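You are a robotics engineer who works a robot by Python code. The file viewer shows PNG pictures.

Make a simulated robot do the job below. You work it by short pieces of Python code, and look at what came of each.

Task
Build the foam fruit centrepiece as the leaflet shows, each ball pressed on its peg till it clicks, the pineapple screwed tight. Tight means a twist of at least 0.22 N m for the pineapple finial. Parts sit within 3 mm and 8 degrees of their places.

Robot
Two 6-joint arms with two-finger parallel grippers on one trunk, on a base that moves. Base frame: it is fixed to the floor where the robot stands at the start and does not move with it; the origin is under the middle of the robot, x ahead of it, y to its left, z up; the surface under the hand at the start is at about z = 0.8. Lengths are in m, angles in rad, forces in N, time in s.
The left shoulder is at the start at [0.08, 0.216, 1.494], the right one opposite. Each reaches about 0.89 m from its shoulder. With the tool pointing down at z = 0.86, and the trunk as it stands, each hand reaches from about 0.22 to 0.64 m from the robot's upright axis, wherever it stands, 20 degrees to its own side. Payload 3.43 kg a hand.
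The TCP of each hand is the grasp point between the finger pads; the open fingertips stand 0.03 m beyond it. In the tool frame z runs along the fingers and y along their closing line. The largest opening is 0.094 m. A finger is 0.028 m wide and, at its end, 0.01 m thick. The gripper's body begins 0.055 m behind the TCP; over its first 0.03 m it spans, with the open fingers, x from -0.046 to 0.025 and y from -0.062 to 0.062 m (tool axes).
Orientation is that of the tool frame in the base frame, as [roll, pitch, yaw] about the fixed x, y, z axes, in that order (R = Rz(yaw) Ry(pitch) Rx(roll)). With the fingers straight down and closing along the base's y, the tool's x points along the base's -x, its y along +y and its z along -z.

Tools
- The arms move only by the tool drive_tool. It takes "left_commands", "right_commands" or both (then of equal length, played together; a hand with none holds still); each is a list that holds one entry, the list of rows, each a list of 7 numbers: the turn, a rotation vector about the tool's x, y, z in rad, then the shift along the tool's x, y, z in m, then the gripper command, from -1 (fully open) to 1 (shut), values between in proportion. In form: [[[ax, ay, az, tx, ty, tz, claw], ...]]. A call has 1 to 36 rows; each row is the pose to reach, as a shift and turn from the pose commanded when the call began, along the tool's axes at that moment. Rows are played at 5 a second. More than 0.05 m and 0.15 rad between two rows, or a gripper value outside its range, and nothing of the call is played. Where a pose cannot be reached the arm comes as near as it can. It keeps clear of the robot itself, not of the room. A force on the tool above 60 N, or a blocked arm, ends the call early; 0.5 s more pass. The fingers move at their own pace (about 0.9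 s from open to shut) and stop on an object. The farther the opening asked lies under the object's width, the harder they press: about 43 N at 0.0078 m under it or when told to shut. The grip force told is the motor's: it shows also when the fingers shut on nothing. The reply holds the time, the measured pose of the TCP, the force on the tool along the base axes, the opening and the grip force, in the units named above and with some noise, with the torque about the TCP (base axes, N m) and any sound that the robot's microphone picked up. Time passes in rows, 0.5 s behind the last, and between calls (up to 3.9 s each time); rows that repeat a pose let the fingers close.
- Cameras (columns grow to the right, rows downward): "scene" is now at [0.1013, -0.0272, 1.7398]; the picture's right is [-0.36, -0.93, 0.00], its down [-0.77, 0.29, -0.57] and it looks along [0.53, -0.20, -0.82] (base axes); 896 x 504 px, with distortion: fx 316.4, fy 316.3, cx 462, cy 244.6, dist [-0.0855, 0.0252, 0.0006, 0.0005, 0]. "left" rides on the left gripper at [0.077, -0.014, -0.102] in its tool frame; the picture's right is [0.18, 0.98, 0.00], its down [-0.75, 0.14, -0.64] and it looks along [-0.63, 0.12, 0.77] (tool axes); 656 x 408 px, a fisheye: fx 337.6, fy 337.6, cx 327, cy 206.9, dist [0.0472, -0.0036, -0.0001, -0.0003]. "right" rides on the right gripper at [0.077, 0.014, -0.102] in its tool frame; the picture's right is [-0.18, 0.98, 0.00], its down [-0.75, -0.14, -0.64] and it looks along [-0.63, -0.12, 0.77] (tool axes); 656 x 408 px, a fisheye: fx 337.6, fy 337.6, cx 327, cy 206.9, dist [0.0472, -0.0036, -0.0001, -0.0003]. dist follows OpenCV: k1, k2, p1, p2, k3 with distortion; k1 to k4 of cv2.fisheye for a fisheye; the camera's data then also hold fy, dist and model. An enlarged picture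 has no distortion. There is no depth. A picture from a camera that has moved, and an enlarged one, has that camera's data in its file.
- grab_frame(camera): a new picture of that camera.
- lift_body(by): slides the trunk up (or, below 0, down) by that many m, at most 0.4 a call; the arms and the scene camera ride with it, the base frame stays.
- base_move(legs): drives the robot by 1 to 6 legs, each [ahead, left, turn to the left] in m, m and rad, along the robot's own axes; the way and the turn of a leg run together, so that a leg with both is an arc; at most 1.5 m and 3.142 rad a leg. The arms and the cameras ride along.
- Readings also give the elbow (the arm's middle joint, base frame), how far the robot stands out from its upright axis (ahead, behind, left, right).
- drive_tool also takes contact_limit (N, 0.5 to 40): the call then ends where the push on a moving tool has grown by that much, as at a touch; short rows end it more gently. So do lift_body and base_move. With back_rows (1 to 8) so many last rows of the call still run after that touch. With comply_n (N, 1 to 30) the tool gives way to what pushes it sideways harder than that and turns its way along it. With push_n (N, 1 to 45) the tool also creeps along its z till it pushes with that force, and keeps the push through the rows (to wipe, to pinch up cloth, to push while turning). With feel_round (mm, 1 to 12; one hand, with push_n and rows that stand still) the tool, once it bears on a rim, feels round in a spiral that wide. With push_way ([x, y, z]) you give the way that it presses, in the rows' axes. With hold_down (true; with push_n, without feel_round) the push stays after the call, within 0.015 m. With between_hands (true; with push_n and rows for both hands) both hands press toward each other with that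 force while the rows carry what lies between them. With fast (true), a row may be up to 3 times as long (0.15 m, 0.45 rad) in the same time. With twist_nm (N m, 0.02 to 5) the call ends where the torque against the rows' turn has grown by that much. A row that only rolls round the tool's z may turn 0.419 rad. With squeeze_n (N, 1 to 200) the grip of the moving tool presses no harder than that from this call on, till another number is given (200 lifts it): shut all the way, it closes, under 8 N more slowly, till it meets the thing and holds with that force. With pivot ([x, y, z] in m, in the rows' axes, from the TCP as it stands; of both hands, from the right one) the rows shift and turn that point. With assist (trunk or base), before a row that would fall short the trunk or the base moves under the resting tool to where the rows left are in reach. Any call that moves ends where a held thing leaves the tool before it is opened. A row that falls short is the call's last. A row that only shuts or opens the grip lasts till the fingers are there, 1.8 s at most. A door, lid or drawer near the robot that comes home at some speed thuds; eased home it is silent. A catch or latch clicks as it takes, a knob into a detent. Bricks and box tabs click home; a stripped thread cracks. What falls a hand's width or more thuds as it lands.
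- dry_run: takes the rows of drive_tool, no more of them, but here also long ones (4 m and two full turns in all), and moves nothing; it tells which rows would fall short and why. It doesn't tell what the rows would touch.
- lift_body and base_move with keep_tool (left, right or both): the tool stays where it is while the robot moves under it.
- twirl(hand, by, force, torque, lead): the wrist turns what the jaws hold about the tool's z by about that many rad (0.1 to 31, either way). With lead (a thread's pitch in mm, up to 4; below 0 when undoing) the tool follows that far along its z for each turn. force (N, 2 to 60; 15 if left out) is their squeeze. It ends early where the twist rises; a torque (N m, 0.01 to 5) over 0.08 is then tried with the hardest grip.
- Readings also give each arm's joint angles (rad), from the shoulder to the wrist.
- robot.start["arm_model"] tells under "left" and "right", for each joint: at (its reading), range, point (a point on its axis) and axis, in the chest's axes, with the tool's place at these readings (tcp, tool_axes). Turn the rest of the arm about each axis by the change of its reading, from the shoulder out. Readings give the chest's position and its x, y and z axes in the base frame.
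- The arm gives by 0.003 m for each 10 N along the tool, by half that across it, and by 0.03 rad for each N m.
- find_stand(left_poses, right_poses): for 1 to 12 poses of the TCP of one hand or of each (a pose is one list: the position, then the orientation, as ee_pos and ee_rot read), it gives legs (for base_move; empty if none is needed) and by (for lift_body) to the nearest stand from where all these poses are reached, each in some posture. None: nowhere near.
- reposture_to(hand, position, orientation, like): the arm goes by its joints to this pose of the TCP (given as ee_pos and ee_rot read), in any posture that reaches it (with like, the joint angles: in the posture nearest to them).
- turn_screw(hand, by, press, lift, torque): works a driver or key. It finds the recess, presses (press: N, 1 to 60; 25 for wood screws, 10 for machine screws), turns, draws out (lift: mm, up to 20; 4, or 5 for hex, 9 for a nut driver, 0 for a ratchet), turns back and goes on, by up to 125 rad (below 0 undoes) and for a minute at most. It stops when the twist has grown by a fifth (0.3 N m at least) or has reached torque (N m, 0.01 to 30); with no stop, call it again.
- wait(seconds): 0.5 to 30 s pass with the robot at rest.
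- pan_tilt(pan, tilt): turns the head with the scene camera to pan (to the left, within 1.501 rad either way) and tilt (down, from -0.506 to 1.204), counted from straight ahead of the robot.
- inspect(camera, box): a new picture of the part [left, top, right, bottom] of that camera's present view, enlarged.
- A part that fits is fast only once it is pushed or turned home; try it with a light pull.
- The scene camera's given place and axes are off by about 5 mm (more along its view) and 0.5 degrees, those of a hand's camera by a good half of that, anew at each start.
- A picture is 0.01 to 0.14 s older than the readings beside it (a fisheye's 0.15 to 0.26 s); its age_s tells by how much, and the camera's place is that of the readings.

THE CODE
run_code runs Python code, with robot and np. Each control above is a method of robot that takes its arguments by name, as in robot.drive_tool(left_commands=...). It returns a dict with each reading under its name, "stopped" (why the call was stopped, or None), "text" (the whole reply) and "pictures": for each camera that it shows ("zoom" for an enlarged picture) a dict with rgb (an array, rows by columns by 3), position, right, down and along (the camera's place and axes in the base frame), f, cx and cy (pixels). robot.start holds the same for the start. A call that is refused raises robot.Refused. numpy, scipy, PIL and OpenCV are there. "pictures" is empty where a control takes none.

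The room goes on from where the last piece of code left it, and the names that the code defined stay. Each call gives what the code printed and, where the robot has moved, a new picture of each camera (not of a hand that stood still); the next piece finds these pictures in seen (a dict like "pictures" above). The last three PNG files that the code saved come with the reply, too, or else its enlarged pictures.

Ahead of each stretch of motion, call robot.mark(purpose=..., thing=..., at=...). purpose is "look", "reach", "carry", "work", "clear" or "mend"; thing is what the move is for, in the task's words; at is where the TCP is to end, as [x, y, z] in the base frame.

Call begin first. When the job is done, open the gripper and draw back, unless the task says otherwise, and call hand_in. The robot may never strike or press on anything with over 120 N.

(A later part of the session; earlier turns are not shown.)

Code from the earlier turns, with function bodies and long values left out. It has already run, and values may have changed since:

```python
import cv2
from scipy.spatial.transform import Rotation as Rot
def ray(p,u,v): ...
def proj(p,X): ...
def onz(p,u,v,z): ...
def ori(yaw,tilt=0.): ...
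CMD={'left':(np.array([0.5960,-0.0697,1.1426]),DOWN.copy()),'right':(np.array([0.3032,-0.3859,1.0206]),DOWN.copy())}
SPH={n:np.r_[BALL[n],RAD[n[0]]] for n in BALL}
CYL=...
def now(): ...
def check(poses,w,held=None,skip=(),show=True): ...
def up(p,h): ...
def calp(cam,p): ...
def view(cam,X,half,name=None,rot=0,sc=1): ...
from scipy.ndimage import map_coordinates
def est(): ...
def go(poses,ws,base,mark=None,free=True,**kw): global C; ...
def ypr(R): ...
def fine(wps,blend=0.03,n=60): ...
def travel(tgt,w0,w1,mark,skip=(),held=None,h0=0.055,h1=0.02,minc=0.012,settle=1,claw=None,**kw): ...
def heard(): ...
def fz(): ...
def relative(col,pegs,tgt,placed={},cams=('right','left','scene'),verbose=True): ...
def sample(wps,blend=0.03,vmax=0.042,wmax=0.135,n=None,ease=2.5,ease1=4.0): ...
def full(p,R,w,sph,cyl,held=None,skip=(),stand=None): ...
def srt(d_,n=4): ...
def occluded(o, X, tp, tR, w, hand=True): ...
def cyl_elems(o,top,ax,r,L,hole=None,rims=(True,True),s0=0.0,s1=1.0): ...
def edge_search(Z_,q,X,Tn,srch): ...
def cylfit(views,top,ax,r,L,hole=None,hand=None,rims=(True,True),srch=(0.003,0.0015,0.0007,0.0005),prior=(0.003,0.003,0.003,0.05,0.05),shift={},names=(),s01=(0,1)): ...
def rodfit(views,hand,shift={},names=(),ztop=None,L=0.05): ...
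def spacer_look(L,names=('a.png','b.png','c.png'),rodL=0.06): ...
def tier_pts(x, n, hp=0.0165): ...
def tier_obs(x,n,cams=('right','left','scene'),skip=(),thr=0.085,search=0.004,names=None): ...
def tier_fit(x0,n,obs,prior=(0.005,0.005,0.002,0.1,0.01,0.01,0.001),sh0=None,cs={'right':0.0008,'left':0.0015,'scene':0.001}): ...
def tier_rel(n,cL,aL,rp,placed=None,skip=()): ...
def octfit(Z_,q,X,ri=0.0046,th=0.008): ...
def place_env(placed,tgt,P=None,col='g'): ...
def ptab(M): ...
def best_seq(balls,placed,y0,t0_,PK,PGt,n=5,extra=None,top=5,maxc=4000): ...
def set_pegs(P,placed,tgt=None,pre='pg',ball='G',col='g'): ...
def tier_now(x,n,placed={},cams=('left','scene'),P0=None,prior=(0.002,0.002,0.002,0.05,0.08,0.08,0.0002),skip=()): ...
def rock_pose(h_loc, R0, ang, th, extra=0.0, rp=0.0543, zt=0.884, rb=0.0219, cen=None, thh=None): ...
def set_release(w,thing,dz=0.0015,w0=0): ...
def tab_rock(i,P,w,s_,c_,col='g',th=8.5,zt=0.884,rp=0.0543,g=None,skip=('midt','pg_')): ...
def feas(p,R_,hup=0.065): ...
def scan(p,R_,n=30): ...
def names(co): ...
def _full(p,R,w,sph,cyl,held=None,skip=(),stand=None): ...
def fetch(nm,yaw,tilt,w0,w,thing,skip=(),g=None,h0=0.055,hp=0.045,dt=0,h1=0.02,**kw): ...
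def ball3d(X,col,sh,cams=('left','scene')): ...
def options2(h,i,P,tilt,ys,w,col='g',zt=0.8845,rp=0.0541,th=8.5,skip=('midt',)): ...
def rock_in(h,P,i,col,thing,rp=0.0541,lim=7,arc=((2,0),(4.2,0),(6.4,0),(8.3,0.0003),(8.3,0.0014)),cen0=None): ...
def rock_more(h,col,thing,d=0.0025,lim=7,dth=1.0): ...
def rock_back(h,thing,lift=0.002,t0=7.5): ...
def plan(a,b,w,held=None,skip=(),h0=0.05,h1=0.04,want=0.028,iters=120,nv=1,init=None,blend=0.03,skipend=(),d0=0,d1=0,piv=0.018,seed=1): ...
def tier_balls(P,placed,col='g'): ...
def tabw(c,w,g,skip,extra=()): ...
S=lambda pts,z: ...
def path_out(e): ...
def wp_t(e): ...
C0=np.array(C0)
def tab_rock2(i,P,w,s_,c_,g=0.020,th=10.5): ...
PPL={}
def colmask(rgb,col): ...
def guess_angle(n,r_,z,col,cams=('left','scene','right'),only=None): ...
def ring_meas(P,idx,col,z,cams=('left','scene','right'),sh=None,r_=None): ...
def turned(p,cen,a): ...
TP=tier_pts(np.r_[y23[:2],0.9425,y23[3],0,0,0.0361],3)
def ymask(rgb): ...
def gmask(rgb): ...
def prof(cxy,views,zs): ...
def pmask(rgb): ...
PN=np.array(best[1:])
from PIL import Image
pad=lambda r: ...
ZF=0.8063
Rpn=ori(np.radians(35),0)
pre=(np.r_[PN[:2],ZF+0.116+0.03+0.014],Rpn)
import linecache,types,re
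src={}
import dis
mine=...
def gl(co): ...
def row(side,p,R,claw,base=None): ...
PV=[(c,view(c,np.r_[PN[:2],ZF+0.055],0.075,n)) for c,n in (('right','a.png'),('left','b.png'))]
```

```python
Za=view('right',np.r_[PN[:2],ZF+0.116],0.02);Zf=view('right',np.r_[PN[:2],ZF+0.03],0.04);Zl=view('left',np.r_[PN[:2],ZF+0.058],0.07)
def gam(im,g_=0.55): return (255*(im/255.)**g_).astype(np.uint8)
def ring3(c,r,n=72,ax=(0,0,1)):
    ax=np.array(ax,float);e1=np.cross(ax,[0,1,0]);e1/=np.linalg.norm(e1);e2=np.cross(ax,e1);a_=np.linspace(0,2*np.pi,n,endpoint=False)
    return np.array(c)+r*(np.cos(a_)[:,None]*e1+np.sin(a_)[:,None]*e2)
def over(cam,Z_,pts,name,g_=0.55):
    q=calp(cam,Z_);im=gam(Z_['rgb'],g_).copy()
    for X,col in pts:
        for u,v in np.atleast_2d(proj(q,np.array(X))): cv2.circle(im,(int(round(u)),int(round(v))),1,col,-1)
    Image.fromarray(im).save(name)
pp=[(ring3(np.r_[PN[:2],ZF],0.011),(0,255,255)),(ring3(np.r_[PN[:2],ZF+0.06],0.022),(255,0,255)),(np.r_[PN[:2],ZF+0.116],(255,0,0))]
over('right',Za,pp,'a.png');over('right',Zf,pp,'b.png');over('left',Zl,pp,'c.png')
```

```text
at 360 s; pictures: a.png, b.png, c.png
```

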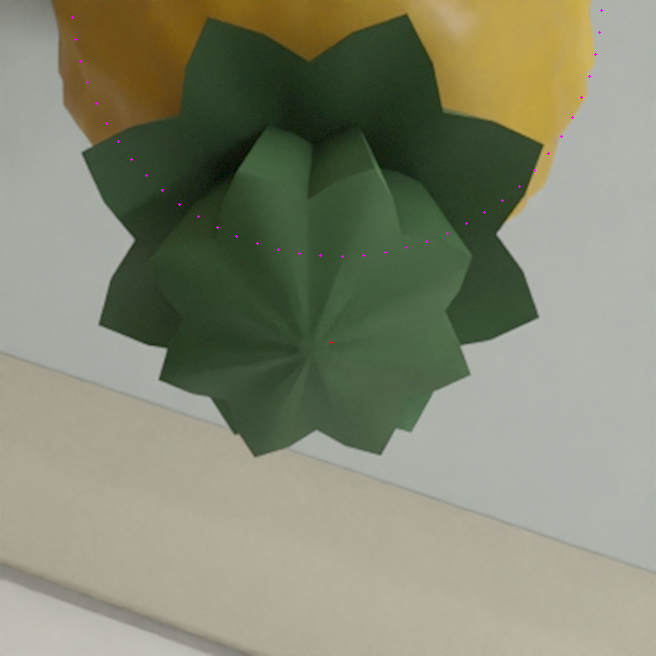

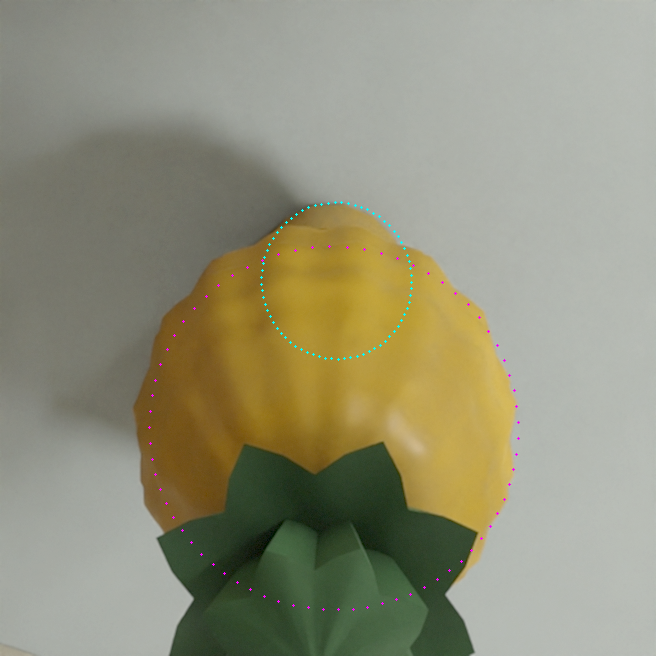

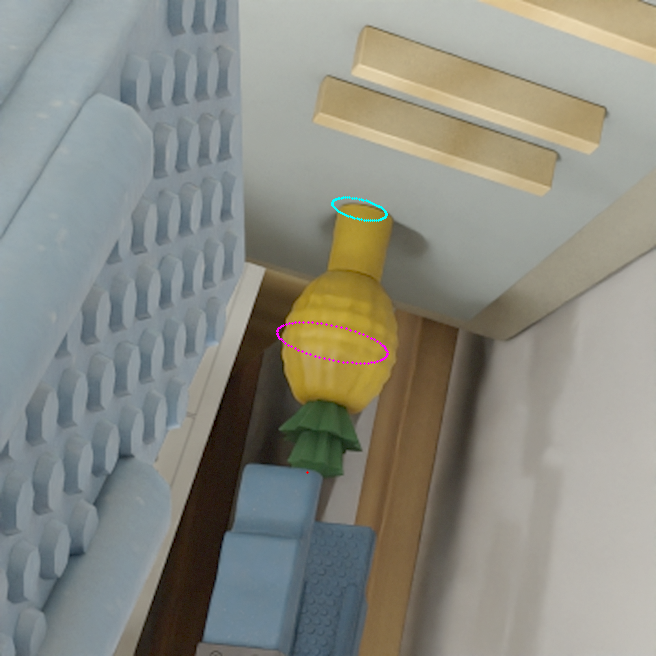

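```python
def hit(cam,Z_,uv,z):
    o,d=ray(calp(cam,Z_),*uv);return o+d*(z-o[2])/d[2]
ap=hit('right',Za,(310,347),ZF+0.116);print('apex',ap.round(4),'PN',PN)
PN2=0.7*ap[:2]+0.3*np.array(PN[:2]);print(PN2)
cur=now();pg=(np.r_[PN2,ZF+0.0785],Rpn)
path=sample([cur,(np.r_[PN2,ZF+0.14],Rpn),pg],vmax=0.025,blend=0.01)
print(len(path),check(fine([cur,pg],n=10),0.066,skip=('pine',)))
go(path+[path[-1]],0.066,cur,('reach','pineapple'),free=False)
Za=view('right',np.r_[PN2,ZF+0.116],0.02);Zf=view('right',np.r_[PN2,ZF+0.03],0.04);Zl=view('left',np.r_[PN2,ZF+0.058],0.07)
pp=[(ring3(np.r_[PN2,ZF],0.011),(0,255,255)),(ring3(np.r_[PN2,ZF+0.06],0.0225),(255,0,255)),(np.r_[PN2,ZF+0.116],(255,0,0))]
over('right',Za,pp,'a.png');over('right',Zf,pp,'b.png');over('left',Zl,pp,'c.png')
```

```text
apex [ 0.8924 -0.5576  0.9223] PN [ 0.8915 -0.5565]
[ 0.8921 -0.5573]
clear (0.027, 'h:pine') []
7 0.027
t 361.6 stop None | tcp(T) [ 0.8934 -0.558   0.8857] F(T) [ 0.1  0.1 -0.9] Tq [0.01, 0.02, 0.0] open 0.0659 grip 0.1 H 1.4942
   > right joints allow a turn about the tool's z of: [4.189, -1.745]
   > stops so far: 1, the hardest at 70 N
   meas-cmd [7.9 0.9 5.6] [ 2.7 -3.4  5.2]  meas-aim (array([ 1.7, -0.1,  0.2]), array([4.7, 0.1, 2. ]))
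at 362 s; pictures: scene, right, a.png, b.png, c.png
```

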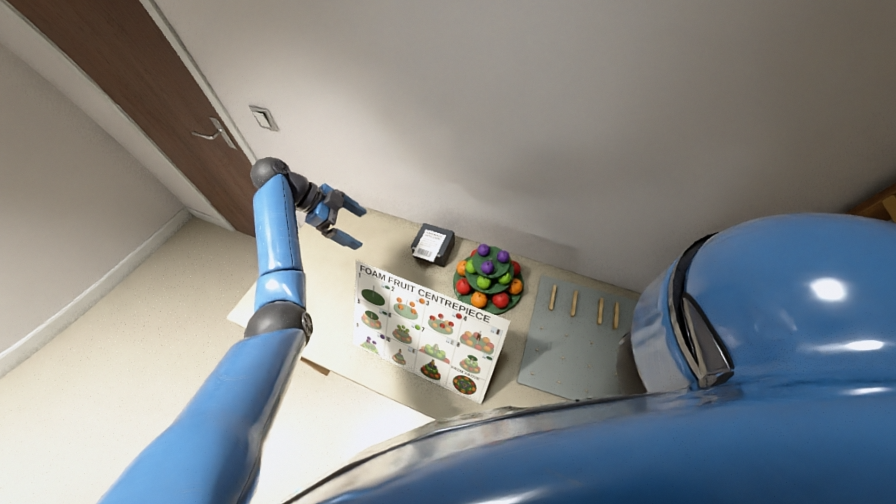

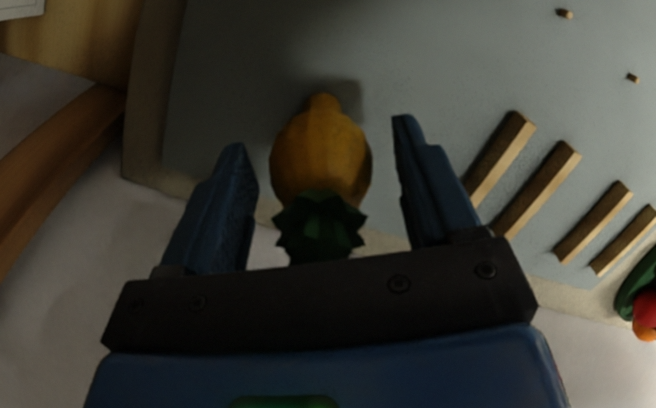

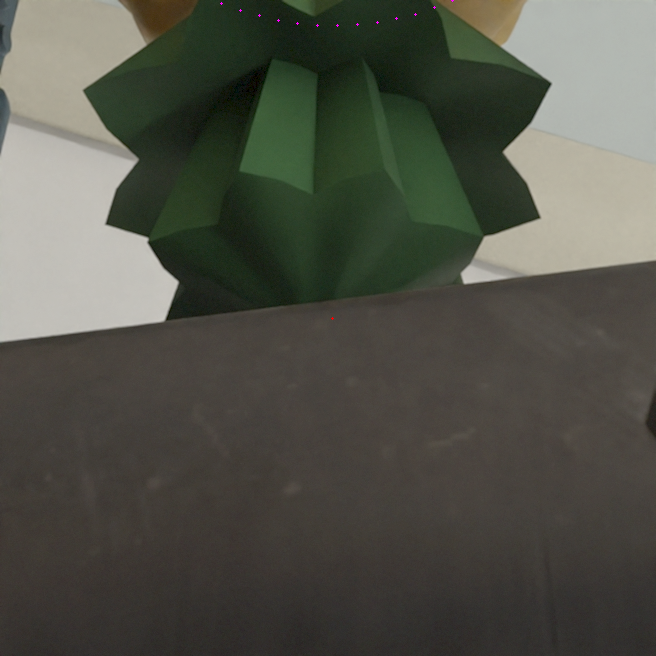

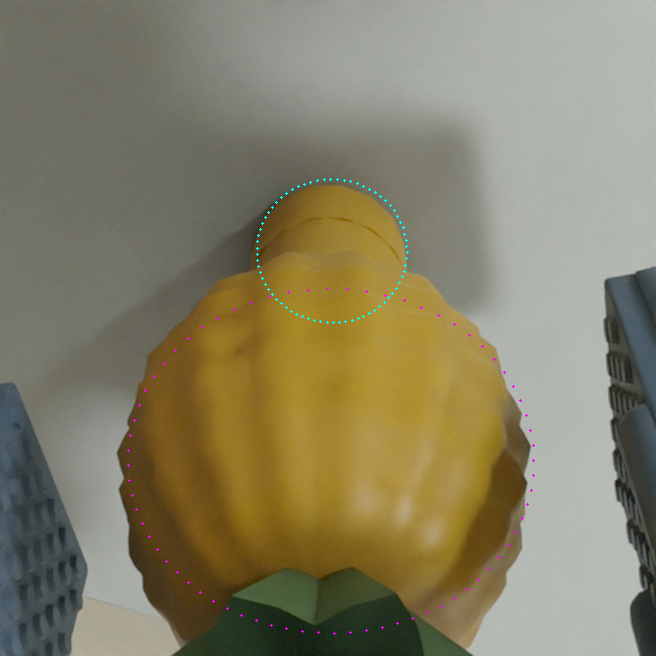

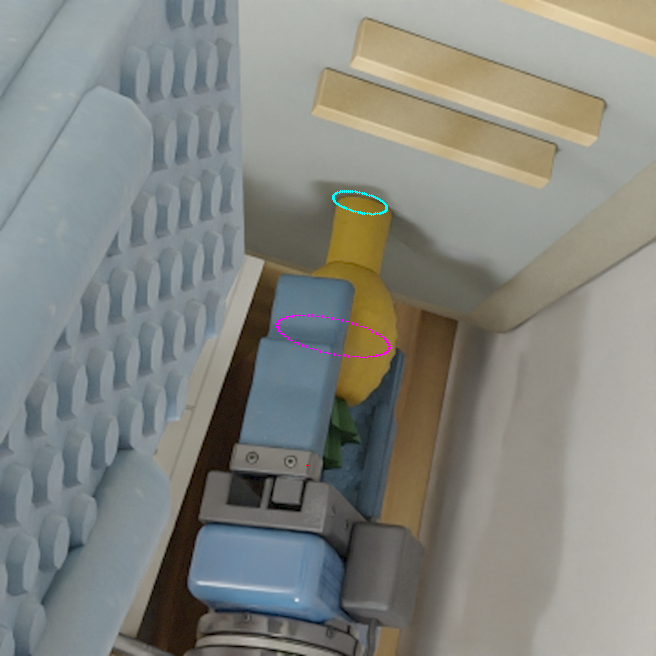

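```python
from scipy.optimize import least_squares
Z1=PV[0][1];q1=calp('right',Z1)
u0,v0=proj(q1,np.r_[PN2,ZF+0.105]);b_=[int(u0)-100,int(v0)-100,int(u0)+100,int(v0)+100];print(b_)
Image.fromarray(cv2.resize(gam(Z1['rgb'])[b_[1]:b_[3],b_[0]:b_[2]],None,fx=4,fy=4,interpolation=cv2.INTER_CUBIC)).save('a.png')
Zs=view('right',np.r_[PN2,ZF+0.100],0.024);Image.fromarray(gam(Zs['rgb'])).save('b.png')
Zf=view('right',np.r_[PN2,ZF+0.008],0.018);Image.fromarray(gam(Zf['rgb'],0.7)).save('c.png')
```

```text
[226, 330, 426, 530]
at 362 s; pictures: a.png, b.png, c.png
```

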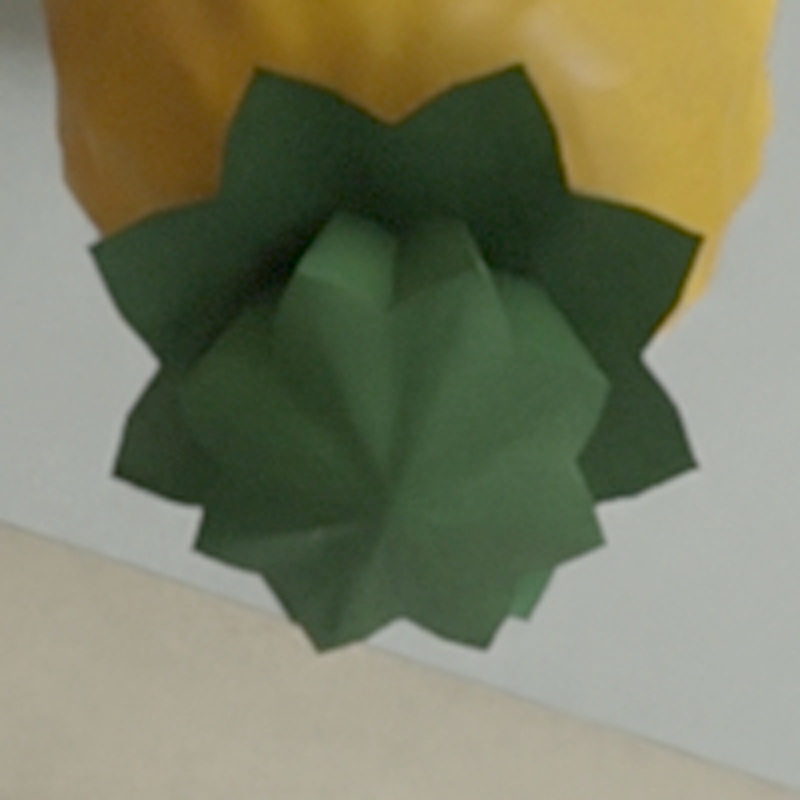

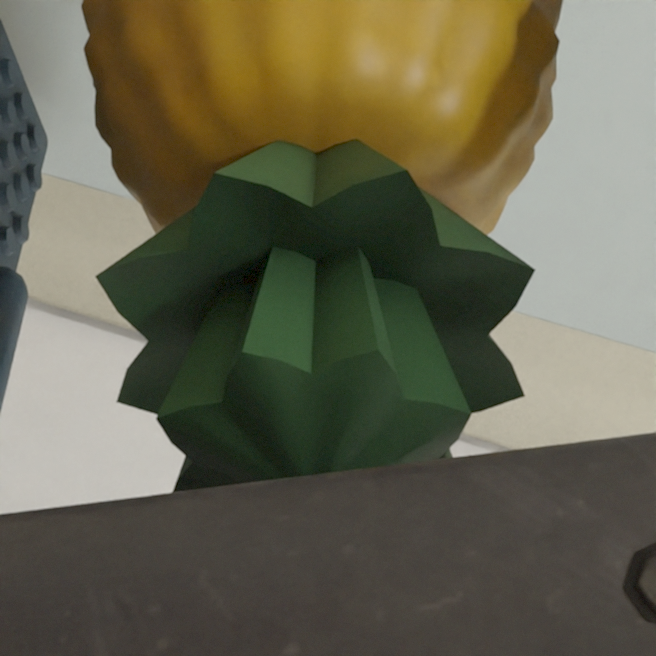

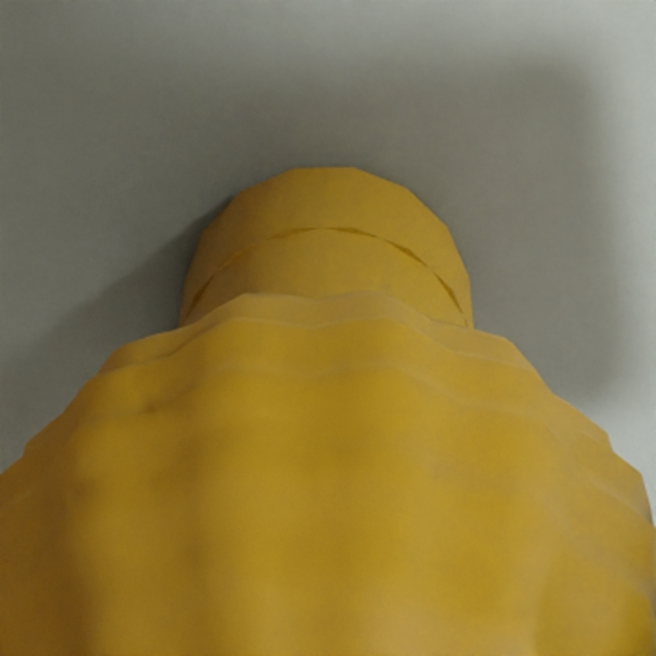

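```python
t1=np.array([(111,474),(89,247),(256,66),(523,63),(702,237),(699,467)],float);t1=(t1+0.5)/4-0.5+[226,330]
t2=np.array([(117,402),(96,276),(216,174),(407,170),(536,269),(524,396)],float)
ft=np.array([(201,237),(236,193),(292,168),(354,167),(407,188),(448,227)],float)
q2=calp('right',Zs);q3=calp('right',Zf)
def star(c,r,ph,ax=(0,0,1),sg=1,n=6): 
    a_=ph+sg*np.radians(45)*np.arange(n);X=r*np.c_[np.cos(a_),np.sin(a_),np.zeros(n)]
    ax=np.array(ax,float);ax/=np.linalg.norm(ax);v=np.cross([0,0,1],ax);return np.array(c)+X@Rot.from_rotvec(v).as_matrix().T
best=None
for sg in (1,-1):
  for ph in np.radians(np.arange(0,360,45)):
    def res(x):
        X=star([x[0],x[1],x[2]],x[3],x[4],sg=sg)
        return np.r_[((proj(q1,X+np.r_[x[5:8]])-t1)/0.4).ravel(),((proj(q2,X)-t2)/1.5).ravel(),x[5:8]/0.0005]
    s_=least_squares(res,[PN2[0],PN2[1],ZF+0.105,0.017,ph,0,0,0],x_scale=[1e-3]*4+[0.1]+[1e-3]*3)
    if best is None or s_.cost<best[0]: best=(s_.cost,sg,s_.x,s_.fun)
print(best[0],best[1],best[2].round(4),np.abs(best[3]).max(), 'h',best[2][2]-ZF)
F3=np.array([onz(q3,u,v,ZF) for u,v in ft])
s_=least_squares(lambda x:np.linalg.norm(F3[:,:2]-x[:2],axis=1)-x[2],[*PN2,0.011]);print('foot',s_.x.round(4),(s_.fun*1000).round(2), 'edge len',np.linalg.norm(np.diff(F3,axis=0),axis=1).round(4))
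tp_,tR_=now()
for nm,c in (('star',best[2][:3]),('foot',np.r_[s_.x[:2],ZF])): print(nm,(tR_.T@(c-tp_)*1000).round(1))
print('tool z',tR_[:,2].round(4))
```

```text
5.193467827307476 -1 [ 0.8912 -0.5586  0.9091  0.0169  5.5452 -0.0002  0.0006 -0.    ] 1.2977771420901263 h 0.10278495813679978
foot [ 0.8931 -0.5573  0.0112] [-0.06  0.1  -0.01 -0.04 -0.03  0.04] edge len [0.0044 0.0047 0.0047 0.0043 0.0044]
star [  2.8   0.6 -24.1]
foot [ 0.8  0.2 78.7]
tool z [-0.0001  0.0047 -1.    ]
at 362 s; pictures: none, as the robot has not moved
```

```python
STAR=dict(r=best[2][3],h=best[2][2]-ZF)
cur=now();pg=(cur[0]+cur[1]@[0.0018,0.0004,0],Rpn)
go([pg,pg,pg],[0.066,0,0],cur,('reach','pineapple'),free=False,squeeze_n=30)
CYL.pop('pine',None)
Zs=view('right',np.r_[PN2,ZF+0.100],0.024);Image.fromarray(gam(Zs['rgb'])).save('b.png')
Zf=view('right',np.r_[PN2,ZF+0.008],0.018);Image.fromarray(gam(Zf['rgb'],0.7)).save('c.png')
view('left',np.r_[PN2,ZF+0.058],0.07,'a.png')
print(now())
```

```text
t 364.1 stop None | tcp(T) [ 0.8904 -0.5598  0.8865] F(T) [-0.3  0.2 -0.4] Tq [-0.01, 0.02, 0.02] open 0.0421 grip 27.6 H 1.4942
   > right joints allow a turn about the tool's z of: [4.189, -1.745]
   > stops so far: 1, the hardest at 70 N
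   meas-cmd [8.6 1.3 7.4] [-2.7 -3.5  8.7]  meas-aim (array([0.7, 0.4, 1.8]), array([-5.4, -0.2,  3.5]))
(array([ 0.8928, -0.5576,  0.8868]), array([[-0.8172, -0.5764,  0.0002],
       [-0.5764,  0.8172, -0.0054],
       [ 0.0029, -0.0045, -1.    ]]))
at 364 s; pictures: scene, right, b.png, c.png, a.png
```

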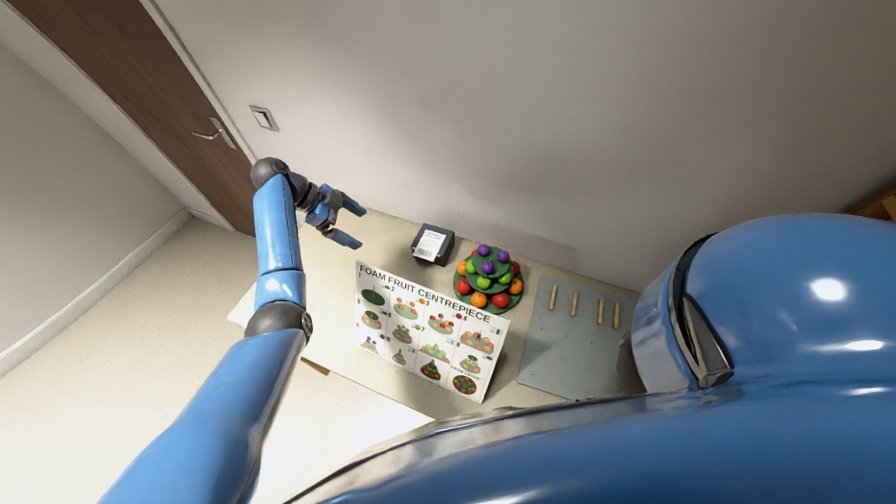

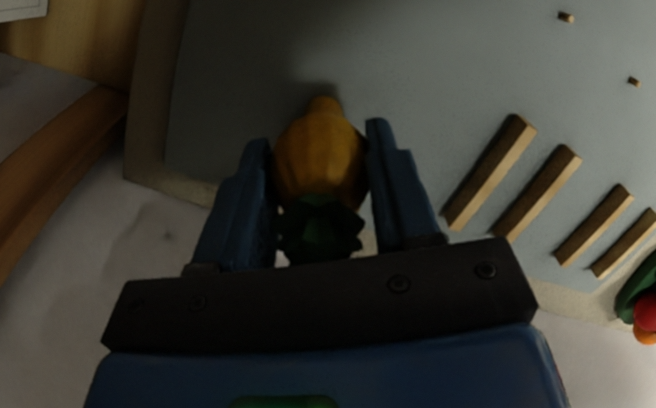

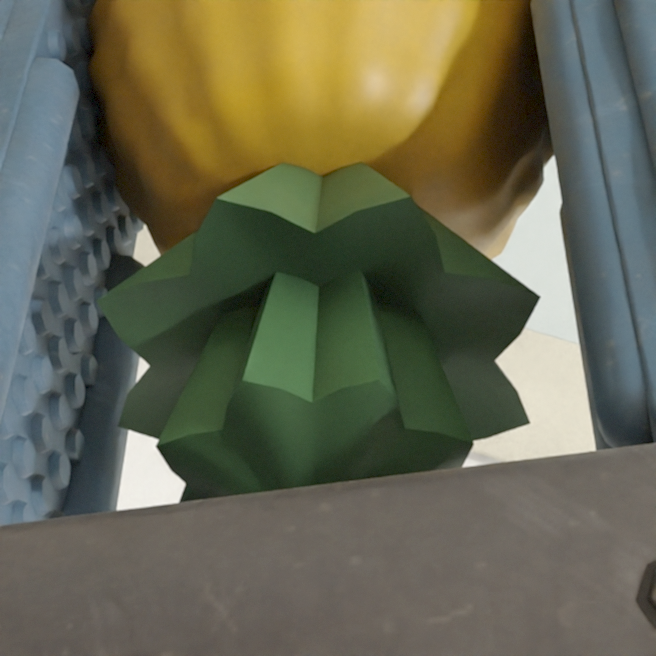

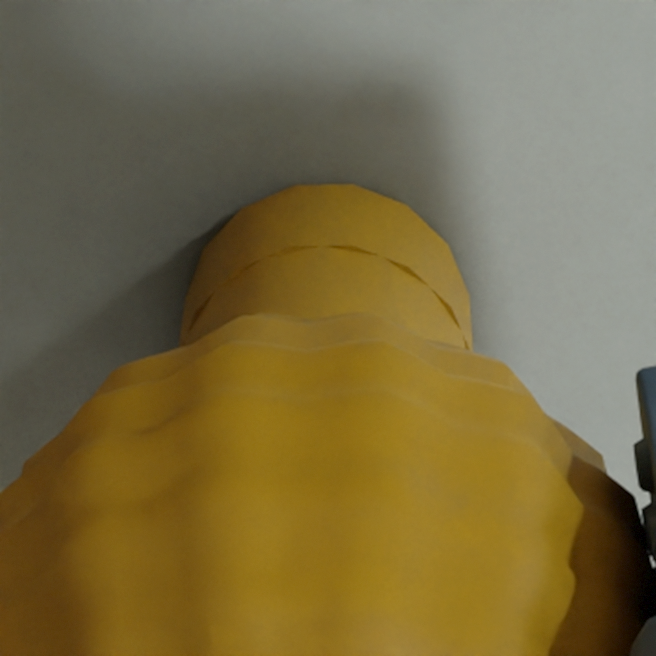

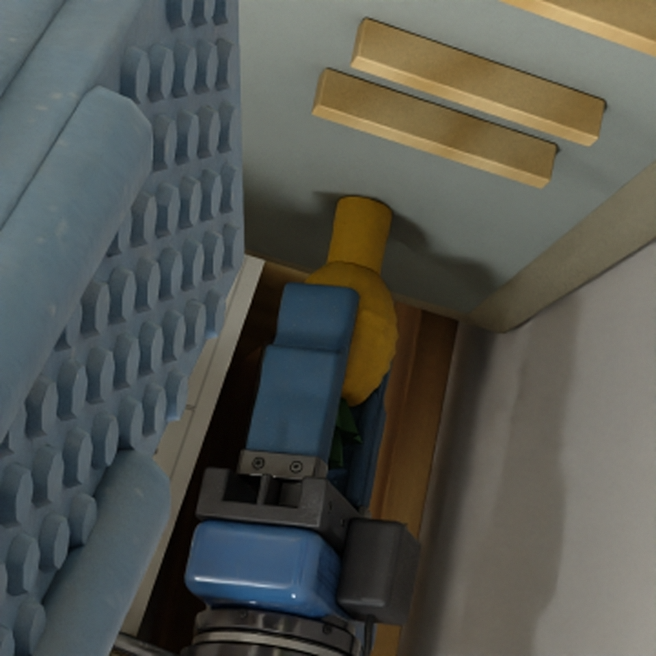

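```python
cur=now();LF=0.0803
HP=[np.r_[0,0,z,r] for z,r in ((LF-0.0115,0.0115),(LF-0.022,0.0115),(LF-0.045,0.018),(LF-0.06,0.023))]+[np.r_[0.0105*np.cos(a),0.0105*np.sin(a),LF-0.001,0.0012] for a in np.arange(8)*np.pi/4]
Rr_=ori(np.radians(175),0);tgt=(np.r_[C0,0.970+LF],Rr_)
print(srt(full(*tgt,0.044,SPH,CYL,HP)))
res_=[]
for d1,h1 in ((-8,0.018),(-5,0.012)):
  for seed in (1,2):
    W_=plan(est(),tgt,0.044,held=HP,h0=0.035,h1=h1,nv=2,iters=350,want=0.026,d1=d1,piv=LF,seed=seed,blend=0.02)
    path=sample(W_,blend=0.02);cl=[min(full(*p_,0.044,SPH,CYL,HP).items(),key=lambda x:x[1]) for p_ in fine(W_)]
    print(d1,seed,len(path),sorted([(round(v,3),k) for k,v in cl])[:4]);res_.append(W_)
    print([ (w[0].round(3).tolist(),np.degrees(ypr(w[1])).round(0).tolist()) for w in W_])
```

```text
[(0.018, 'b:P0'), (0.018, 'b:P2'), (0.019, 'b:P1'), (0.022, 'q6')]
via [-0.023  0.035  0.016 -0.783  0.037 -0.024  0.057  0.052  0.695 -0.143] cost 0.959
-8 1 30 [(np.float64(0.018), 'b:P2'), (np.float64(0.023), 'b:P0'), (np.float64(0.024), 'b:P1'), (np.float64(0.025), 'b:P1')]
[([0.887, -0.559, 0.886], [35.0, -0.0]), ([0.887, -0.559, 0.921], [35.0, -0.0]), ([0.849, -0.345, 0.986], [37.0, -1.0]), ([0.832, -0.144, 1.071], [168.0, -14.0]), ([0.842, -0.022, 1.068], [175.0, -8.0]), ([0.853, -0.023, 1.05], [175.0, 0.0])]
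via [-0.019 -0.067 -0.008  0.077 -0.087 -0.074 -0.015  0.018  0.768 -0.062] cost 0.986
-8 2 28 [(np.float64(0.018), 'b:P2'), (np.float64(0.022), 'b:P0'), (np.float64(0.022), 'b:P1'), (np.float64(0.024), 'b:P1')]
[([0.887, -0.559, 0.886], [35.0, -0.0]), ([0.887, -0.559, 0.921], [35.0, -0.0]), ([0.853, -0.447, 0.962], [86.0, -8.0]), ([0.783, -0.216, 1.037], [172.0, -9.0]), ([0.842, -0.022, 1.068], [175.0, -8.0]), ([0.853, -0.023, 1.05], [175.0, 0.0])]
via [ 0.007 -0.082 -0.032 -0.8    0.011 -0.003  0.155  0.064  0.647 -0.181] cost 0.958
-5 1 26 [(np.float64(0.018), 'b:P2'), (np.float64(0.023), 'b:P0'), (np.float64(0.024), 'b:P1'), (np.float64(0.025), 'b:P1')]
[([0.887, -0.559, 0.886], [35.0, -0.0]), ([0.887, -0.559, 0.921], [35.0, -0.0]), ([0.881, -0.462, 0.936], [36.0, -1.0]), ([0.857, -0.046, 1.079], [165.0, -14.0]), ([0.846, -0.022, 1.062], [175.0, -5.0]), ([0.853, -0.023, 1.05], [175.0, 0.0])]
via [-0.025 -0.054 -0.02   0.004  0.043 -0.107  0.021  0.034  0.613 -0.236] cost 1.043
-5 2 26 [(np.float64(0.018), 'b:P2'), (np.float64(0.02), 'b:P0'), (np.float64(0.021), 'b:P1'), (np.float64(0.022), 'b:P0')]
[([0.887, -0.559, 0.886], [35.0, -0.0]), ([0.887, -0.559, 0.921], [35.0, -0.0]), ([0.848, -0.434, 0.948], [82.0, 1.0]), ([0.752, -0.18, 1.049], [163.0, -17.0]), ([0.846, -0.022, 1.062], [175.0, -5.0]), ([0.853, -0.023, 1.05], [175.0, 0.0])]
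at 364 s; pictures: none, as the robot has not moved
```

```python
def footpose(f,yaw,tilt): 
    R_=ori(np.radians(yaw),np.radians(tilt));return (np.array(f)-R_[:,2]*LF,R_)
e=est()
W_=[e,(up(e[0],0.04),e[1]),footpose((0.845,-0.33,0.925),105,-5),footpose((0.835,-0.13,0.992),166,-11),footpose((C0[0]-0.002,C0[1]-0.003,0.996),175,-12),footpose((C0[0],C0[1],0.982),175,-4),tgt]
path=sample(W_,blend=0.015,ease1=5);print(len(path))
for p_ in path: print(p_[0].round(3),(p_[0]+p_[1][:,2]*LF).round(3),np.degrees(ypr(p_[1])).round(0),srt(full(*p_,0.044,SPH,CYL,HP))[:3])
```

```text
26
[ 0.887 -0.559  0.891] [ 0.887 -0.56   0.811] [35. -0.] [(0.057, 'shelf'), (0.063, 'wall'), (0.082, 'f:shelf')]
[ 0.887 -0.559  0.917] [ 0.887 -0.559  0.837] [35. -0.] [(0.058, 'shelf'), (0.063, 'wall'), (0.082, 'f:shelf')]
[ 0.883 -0.536  0.934] [ 0.883 -0.538  0.853] [42. -1.] [(0.063, 'wall'), (0.083, 'shelf'), (0.086, 'f:wall')]
[ 0.878 -0.511  0.942] [ 0.878 -0.513  0.862] [49. -1.] [(0.064, 'wall'), (0.073, 'b:bars2'), (0.089, 'f:wall')]
[ 0.874 -0.486  0.951] [ 0.873 -0.489  0.87 ] [57. -2.] [(0.067, 'wall'), (0.069, 'b:bars2'), (0.092, 'f:wall')]
[ 0.869 -0.461  0.959] [ 0.869 -0.464  0.879] [64. -2.] [(0.07, 'wall'), (0.078, 'b:bars2'), (0.096, 'f:wall')]
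[ 0.864 -0.435  0.967] [ 0.864 -0.44   0.887] [72. -3.] [(0.075, 'wall'), (0.085, 'q6'), (0.089, 'b:bars2')]
[ 0.859 -0.41   0.976] [ 0.86  -0.415  0.896] [79. -3.] [(0.074, 'q6'), (0.081, 'wall'), (0.093, 'red')]
[ 0.855 -0.385  0.984] [ 0.855 -0.391  0.904] [87. -4.] [(0.065, 'q6'), (0.088, 'wall'), (0.092, 'red')]
[ 0.85  -0.36   0.993] [ 0.851 -0.366  0.913] [94. -4.] [(0.056, 'q6'), (0.093, 'red'), (0.093, 'wall')]
[ 0.845 -0.335  1.001] [ 0.847 -0.341  0.921] [102.  -5.] [(0.047, 'q6'), (0.095, 'red'), (0.096, 'wall')]
[ 0.842 -0.31   1.009] [ 0.844 -0.317  0.929] [109.  -5.] [(0.041, 'q6'), (0.097, 'red'), (0.099, 'wall')]
[ 0.839 -0.286  1.017] [ 0.843 -0.293  0.938] [117.  -6.] [(0.038, 'q6'), (0.099, 'self'), (0.1, 'red')]
[ 0.836 -0.262  1.026] [ 0.842 -0.269  0.946] [124.  -7.] [(0.034, 'q6'), (0.096, 'self'), (0.102, 'leaf')]
[ 0.833 -0.238  1.034] [ 0.841 -0.245  0.954] [131.  -8.] [(0.031, 'q6'), (0.094, 'self'), (0.095, 'leaf')]
[ 0.83  -0.214  1.042] [ 0.84  -0.22   0.962] [139.  -8.] [(0.028, 'q6'), (0.088, 'leaf'), (0.094, 'self')]
[ 0.828 -0.19   1.05 ] [ 0.839 -0.196  0.97 ] [146.  -9.] [(0.025, 'q6'), (0.081, 'leaf'), (0.095, 'self')]
[ 0.825 -0.165  1.058] [ 0.837 -0.171  0.979] [154. -10.] [(0.022, 'q6'), (0.075, 'leaf'), (0.097, 'self')]
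[ 0.822 -0.141  1.066] [ 0.836 -0.146  0.987] [161. -11.] [(0.019, 'q6'), (0.069, 'leaf'), (0.099, 'self')]
[ 0.823 -0.108  1.072] [ 0.838 -0.111  0.993] [168. -11.] [(0.02, 'q6'), (0.058, 'leaf'), (0.066, 'b:P1')]
[ 0.828 -0.067  1.073] [ 0.844 -0.07   0.994] [171. -12.] [(0.025, 'q6'), (0.036, 'b:P1'), (0.047, 'leaf')]
[ 0.834 -0.029  1.074] [ 0.85  -0.03   0.995] [175. -11.] [(0.031, 'q6'), (0.035, 'b:P0'), (0.038, 'b:P1')]
[ 0.845 -0.023  1.064] [ 0.852 -0.023  0.984] [175.  -6.] [(0.024, 'q6'), (0.027, 'b:P0'), (0.03, 'b:P1')]
[ 0.85  -0.023  1.056] [ 0.853 -0.023  0.975] [175.  -2.] [(0.021, 'b:P0'), (0.021, 'b:P2'), (0.022, 'b:P1')]
[ 0.852 -0.023  1.051] [ 0.853 -0.023  0.971] [175.  -0.] [(0.018, 'b:P2'), (0.019, 'b:P0'), (0.019, 'b:P1')]
[ 0.853 -0.023  1.05 ] [ 0.853 -0.023  0.97 ] [175.  -0.] [(0.018, 'b:P0'), (0.018, 'b:P2'), (0.019, 'b:P1')]
at 364 s; pictures: none, as the robot has not moved
```

```python
path=sample(W_,blend=0.015,ease1=8);print(len(path))
print(check(fine(W_),0.044,held=HP))
go(path+[path[-1]]*2,0,e,('carry','pineapple'))
tp_,tR_=now();foot=tp_+tR_[:,2]*LF;print(foot.round(4),tR_[:,2].round(4),heard())
VV=[(c,view(c,np.r_[C0,0.965],hf,n)) for c,hf,n in (('right',0.035,'a.png'),('left',0.04,'b.png'),('scene',0.05,'c.png'))]
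```

```text
27
clear (0.018, 'b:P2') [(0.019, 'q6'), (0.019, 'q6'), (0.019, 'q6'), (0.018, 'b:P2')]
0.018
t 370.4 stop None | tcp(T) [ 0.8538 -0.0235  1.0518] F(T) [-0.4  0.4 -0.9] Tq [0.0, -0.02, 0.01] open 0.0421 grip 27.5 H 1.4942
   > right joints allow a turn about the tool's z of: [5.411, -0.524]
   > stops so far: 1, the hardest at 70 N
   meas-cmd [3.8 1.4 5.1] [-2.1 -6.1  5.3]  meas-aim (array([3.1, 1. , 1.4]), array([ 2.9, -2.3,  2.3]))
[ 0.8559 -0.0215  0.9714] [ 0.0023  0.0029 -1.    ]
at 370 s; pictures: scene, right, a.png, b.png, c.png
```

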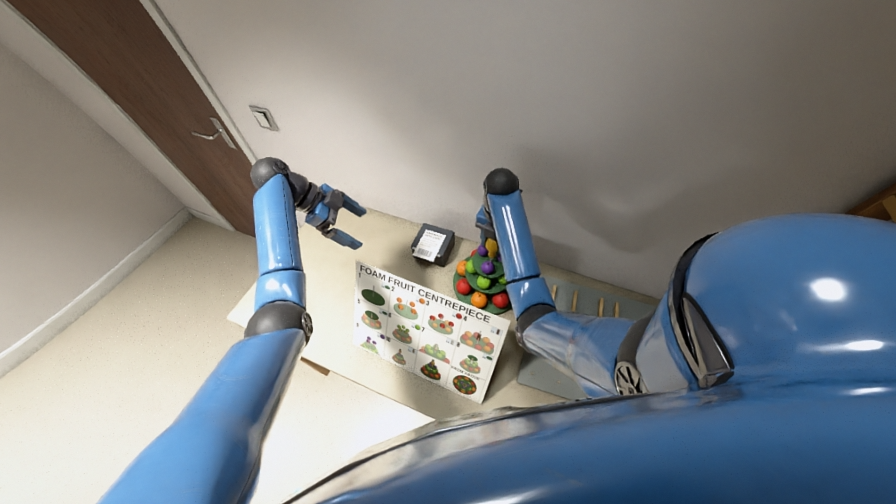

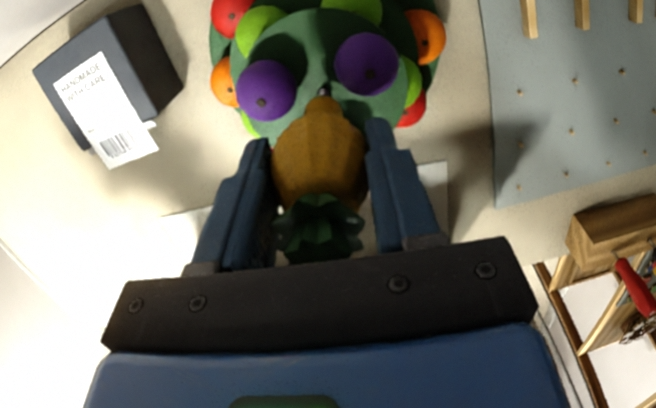

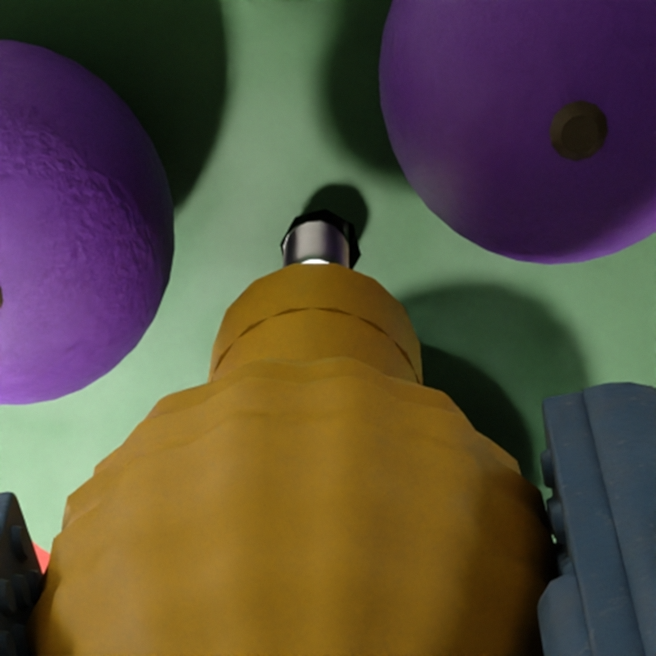

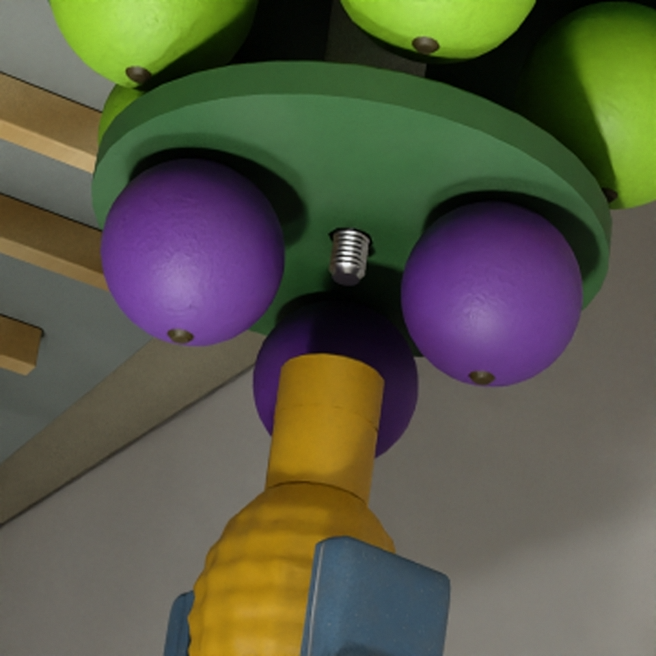

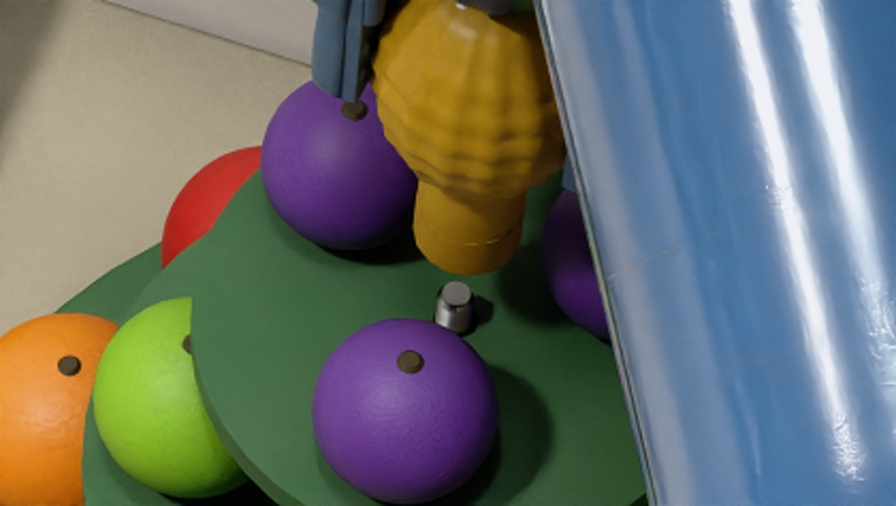

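```python
ZT=0.9507
def rodshift(cam,Z_,tip=True):
    # camera shift that puts the rod at its nominal place: shaft sides, and the tip face's rim where it shows
    q=calp(cam,Z_);c=np.r_[C0,ZT];sh=np.zeros(3)
    for sr in (0.002,0.001,0.0005,0.0004):
        top=c+sh;X,Tn,_=cyl_elems(q['position'],up(top,-0.0015),np.array([0,0,1.]),0.0039,0.0055,None,(False,False))
        if tip:
            a_=np.linspace(0,2*np.pi,32,endpoint=False);X=np.vstack([X,top+0.003*np.c_[np.cos(a_),np.sin(a_),0*a_]]);Tn=np.vstack([Tn,np.c_[-np.sin(a_),np.cos(a_),0*a_]])
        uv,nr,dj,ok,J,s=edge_search(Z_,q,X,Tn,sr);A=J[ok];b=dj[ok];w=np.ones(len(b));Pm=np.eye(3)*s.mean()*0.15
        for _ in range(5): x=np.linalg.lstsq(np.vstack([A*w[:,None],Pm]),np.r_[b*w,-Pm@sh],rcond=None)[0];w=1/np.sqrt(1+((A@x-b)/(0.00015*s.mean()))**2)
        sh=sh+x
    return sh,X+x
tp_,tR_=now();foot=tp_+tR_[:,2]*LF
ZZ={c:view(c,np.r_[C0,zc],hf) for c,zc,hf in (('right',0.965,0.018),('left',0.972,0.03),('scene',0.968,0.025))}
SH={}
for c,Z_ in ZZ.items():
    SH[c],X=rodshift(c,Z_,tip=(c!='right'));print(c,(SH[c]*1000).round(2));ZZ[c]['_rod']=X
f_=cylfit(list(ZZ.items()),foot-tR_[:,2]*0.018,-tR_[:,2],0.0111,0.018,None,rims=(False,True),srch=(0.003,0.0015,0.0007,0.0005),prior=(0.003,0.003,0.002,0.01,0.01),shift=SH)
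print(f_['bot'].round(4),f_['ax'].round(4),f_['inl'],f_['sd'].round(2),'off',((f_['bot']-np.r_[C0,ZT])*1000).round(2))
for (c,Z_),n in zip(ZZ.items(),('a.png','b.png','c.png')):
    q=calp(c,Z_);X,_,_=cyl_elems(q['position']-SH[c],f_['top'],f_['ax'],0.0111,0.018,None,(False,True))
    over(c,Z_,[(Z_['_rod'],(255,0,0)),(X+SH[c],(0,255,255))],n,0.8)
```

```text
right [-0.28 -1.3  -0.  ]
left [0.77 0.3  0.64]
scene [ 0.53 -0.79  0.05]
[ 0.8545 -0.0228  0.9725] [-0.0012 -0.0005  1.    ] [(8, 11), (20, 22), (40, 40)] [0.19 0.15 0.19 9.3  8.78] off [ 1.84 -0.1  21.76]
at 370 s; pictures: a.png, b.png, c.png
```

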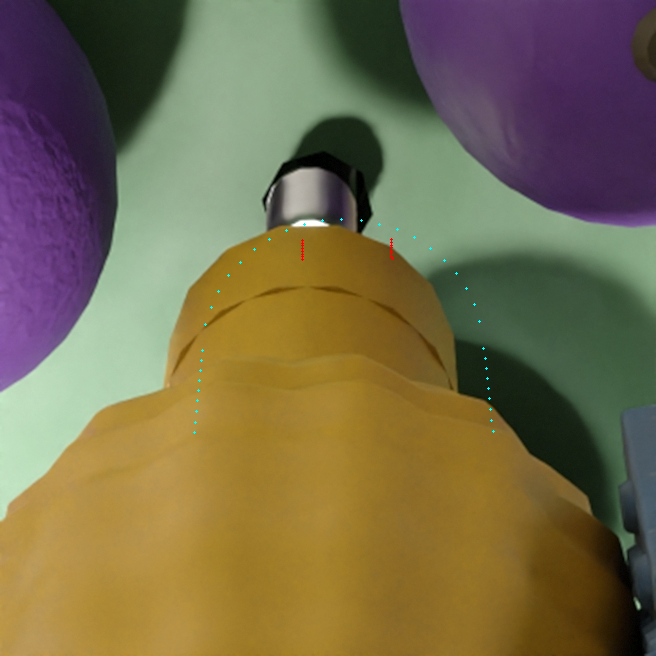

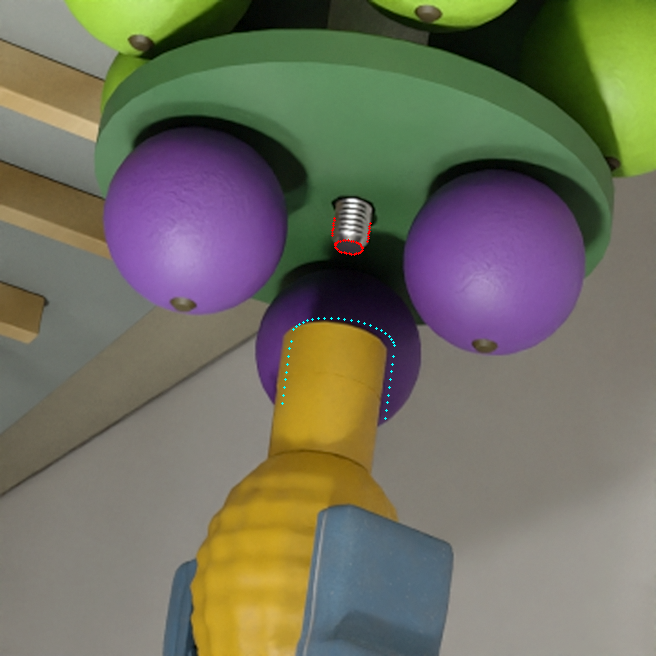

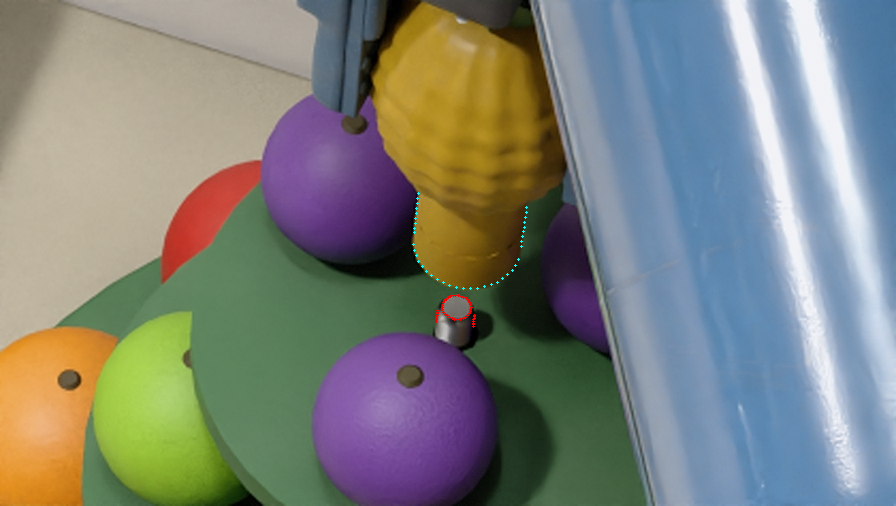

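```python
o_,_=relative(None,TP,np.r_[C0,0.959],PPL)
def yel(rgb):
    f=cv2.GaussianBlur(rgb.astype(np.float32),(0,0),0.8)+3;return np.clip(((f[...,0]-f[...,2])/f.sum(2)+0.3*(f[...,0]-f[...,1])/f.sum(2)),-0.1,0.4)
def stemfit(ZZ,SH,bot,ax,r=0.0111,L=0.024,pri=(0.003,0.003,0.003,0.01,0.01),names=()):
    bot=np.array(bot);ax=np.array(ax);b0,a0=bot.copy(),ax.copy()
    for sr in (0.006,0.003,0.0015,0.001):
        A=[];b=[];dr=[]
        for c,Z_ in ZZ.items():
            q=calp(c,Z_);q['position']=q['position']-SH[c];Lc={'right':0.001,'left':L,'scene':0.013}[c]
            X,Tn,Sx=cyl_elems(q['position'],bot+Lc*ax,ax,r,Lc,None,(False,True));Sx=Lc-Sx
            if c=='right': k=np.abs(Tn@ax)<0.5;X,Tn,Sx=X[k],Tn[k],Sx[k]
            Y=Z_.setdefault('_y',yel(Z_['rgb']));uv=proj(q,X);t=proj(q,X+Tn*1e-4)-uv;t/=np.linalg.norm(t,axis=1)[:,None];nr=np.c_[t[:,1],-t[:,0]]
            cu=proj(q,bot+ax*np.maximum(Sx,0.002)[:,None]);nr*=np.sign(((uv-cu)*nr).sum(1))[:,None]
            s=q['f']/((X-q['position'])@q['along']);g=np.linspace(-1,1,121);P_=uv[:,None]+nr[:,None]*(g[None]*(sr*s)[:,None])[...,None]
            v=map_coordinates(Y,[P_[...,1],P_[...,0]],order=1,mode='nearest');ins=v[:,:10].mean(1);out=v[:,-10:].mean(1);ok=(ins>0.25)&(out<0.12)
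            fr=np.clip((v-out[:,None])/(ins-out+1e-6)[:,None],0,1);dj=(2*(fr>0.5).mean(1)-1)*sr*s
            J=np.stack([((proj(q,X+np.eye(3)[k_]*1e-4)-uv)*nr).sum(1)/1e-4 for k_ in range(3)],1);sg=0.0002*s*np.sqrt(max(1,ok.sum())/6)
            A.append((np.c_[J,Sx[:,None]*J[:,:2]]/sg[:,None])[ok]);b.append((dj/sg)[ok]);dr.append((c,Z_,X[ok],(dj/s)[ok]))
        A=np.vstack(A);b=np.concatenate(b);Pm=np.diag(1/np.array(pri));x=np.linalg.lstsq(np.vstack([A,Pm]),np.r_[b,Pm@np.r_[b0-bot,(a0-ax)[:2]]],rcond=None)[0]
        bot=bot+x[:3];ax[:2]+=x[3:];ax/=np.linalg.norm(ax)
    for (c,Z_,X,d),n in zip(dr,list(names)+[None]*3):
        print('  ',c,len(d),'mean',(d.mean()*1000).round(2) if len(d) else None,'sd',(d.std()*1000).round(2) if len(d) else None)
        if n: over(c,Z_,[(Z_.get('_rod',X[:1]),(255,0,0)),(X+SH[c],(0,255,255))],n,0.8)
    return bot,ax
# right camera: the rod's foot at the tier and the tip's rim, read from the picture
q=calp('right',ZZ['right']);pA=onz(q,312,210,0.9445);pB=onz(q,312,219,ZT)
print('rod by right cam: side',pA.round(4),'tip rim',pB.round(4))
dirc=(q['position']-pB)*[1,1,0];dirc/=np.linalg.norm(dirc);rc_=pB-0.003*dirc;SH['right']=rc_-np.r_[C0,ZT];print('SH',{c:(v*1000).round(2) for c,v in SH.items()})
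ZZ['right']['_rod']=ring3(rc_,0.003,24)
bot,ax=stemfit(ZZ,SH,np.r_[C0,0.9725],-tR_[:,2],names=('a.png','b.png','c.png'));print('off',((bot-np.r_[C0,ZT])*1000).round(2),ax.round(4))
print('foot in tool (right cam frame)',(tR_.T@(bot+SH['right']-tp_)*1000).round(1))
```

```text
right:B2,B1 left:B0,B2,B1 scene:B0,B2 | plate [1.5 0.7] 0.21 cams [ 1.1  0.7 -0.3 -0.7  0.3 -0.6 -1.  -1.  -0.8] maxres 1.3
rod by right cam: side [ 0.856  -0.0219  0.9445] tip rim [ 0.8575 -0.0224  0.9507]
SH {'right': array([1.98, 1.25, 0.  ]), 'left': array([0.77, 0.3 , 0.64]), 'scene': array([ 0.53, -0.79,  0.05])}
   right 21 mean -0.01 sd 0.09
   left 46 mean 0.06 sd 0.15
   scene 38 mean 0.06 sd 0.27
off [ 0.29 -0.26 23.01] [-0.0065 -0.0035  1.    ]
foot in tool (right cam frame) [-0.9  0.4 77.9]
at 370 s; pictures: a.png, b.png, c.png
```

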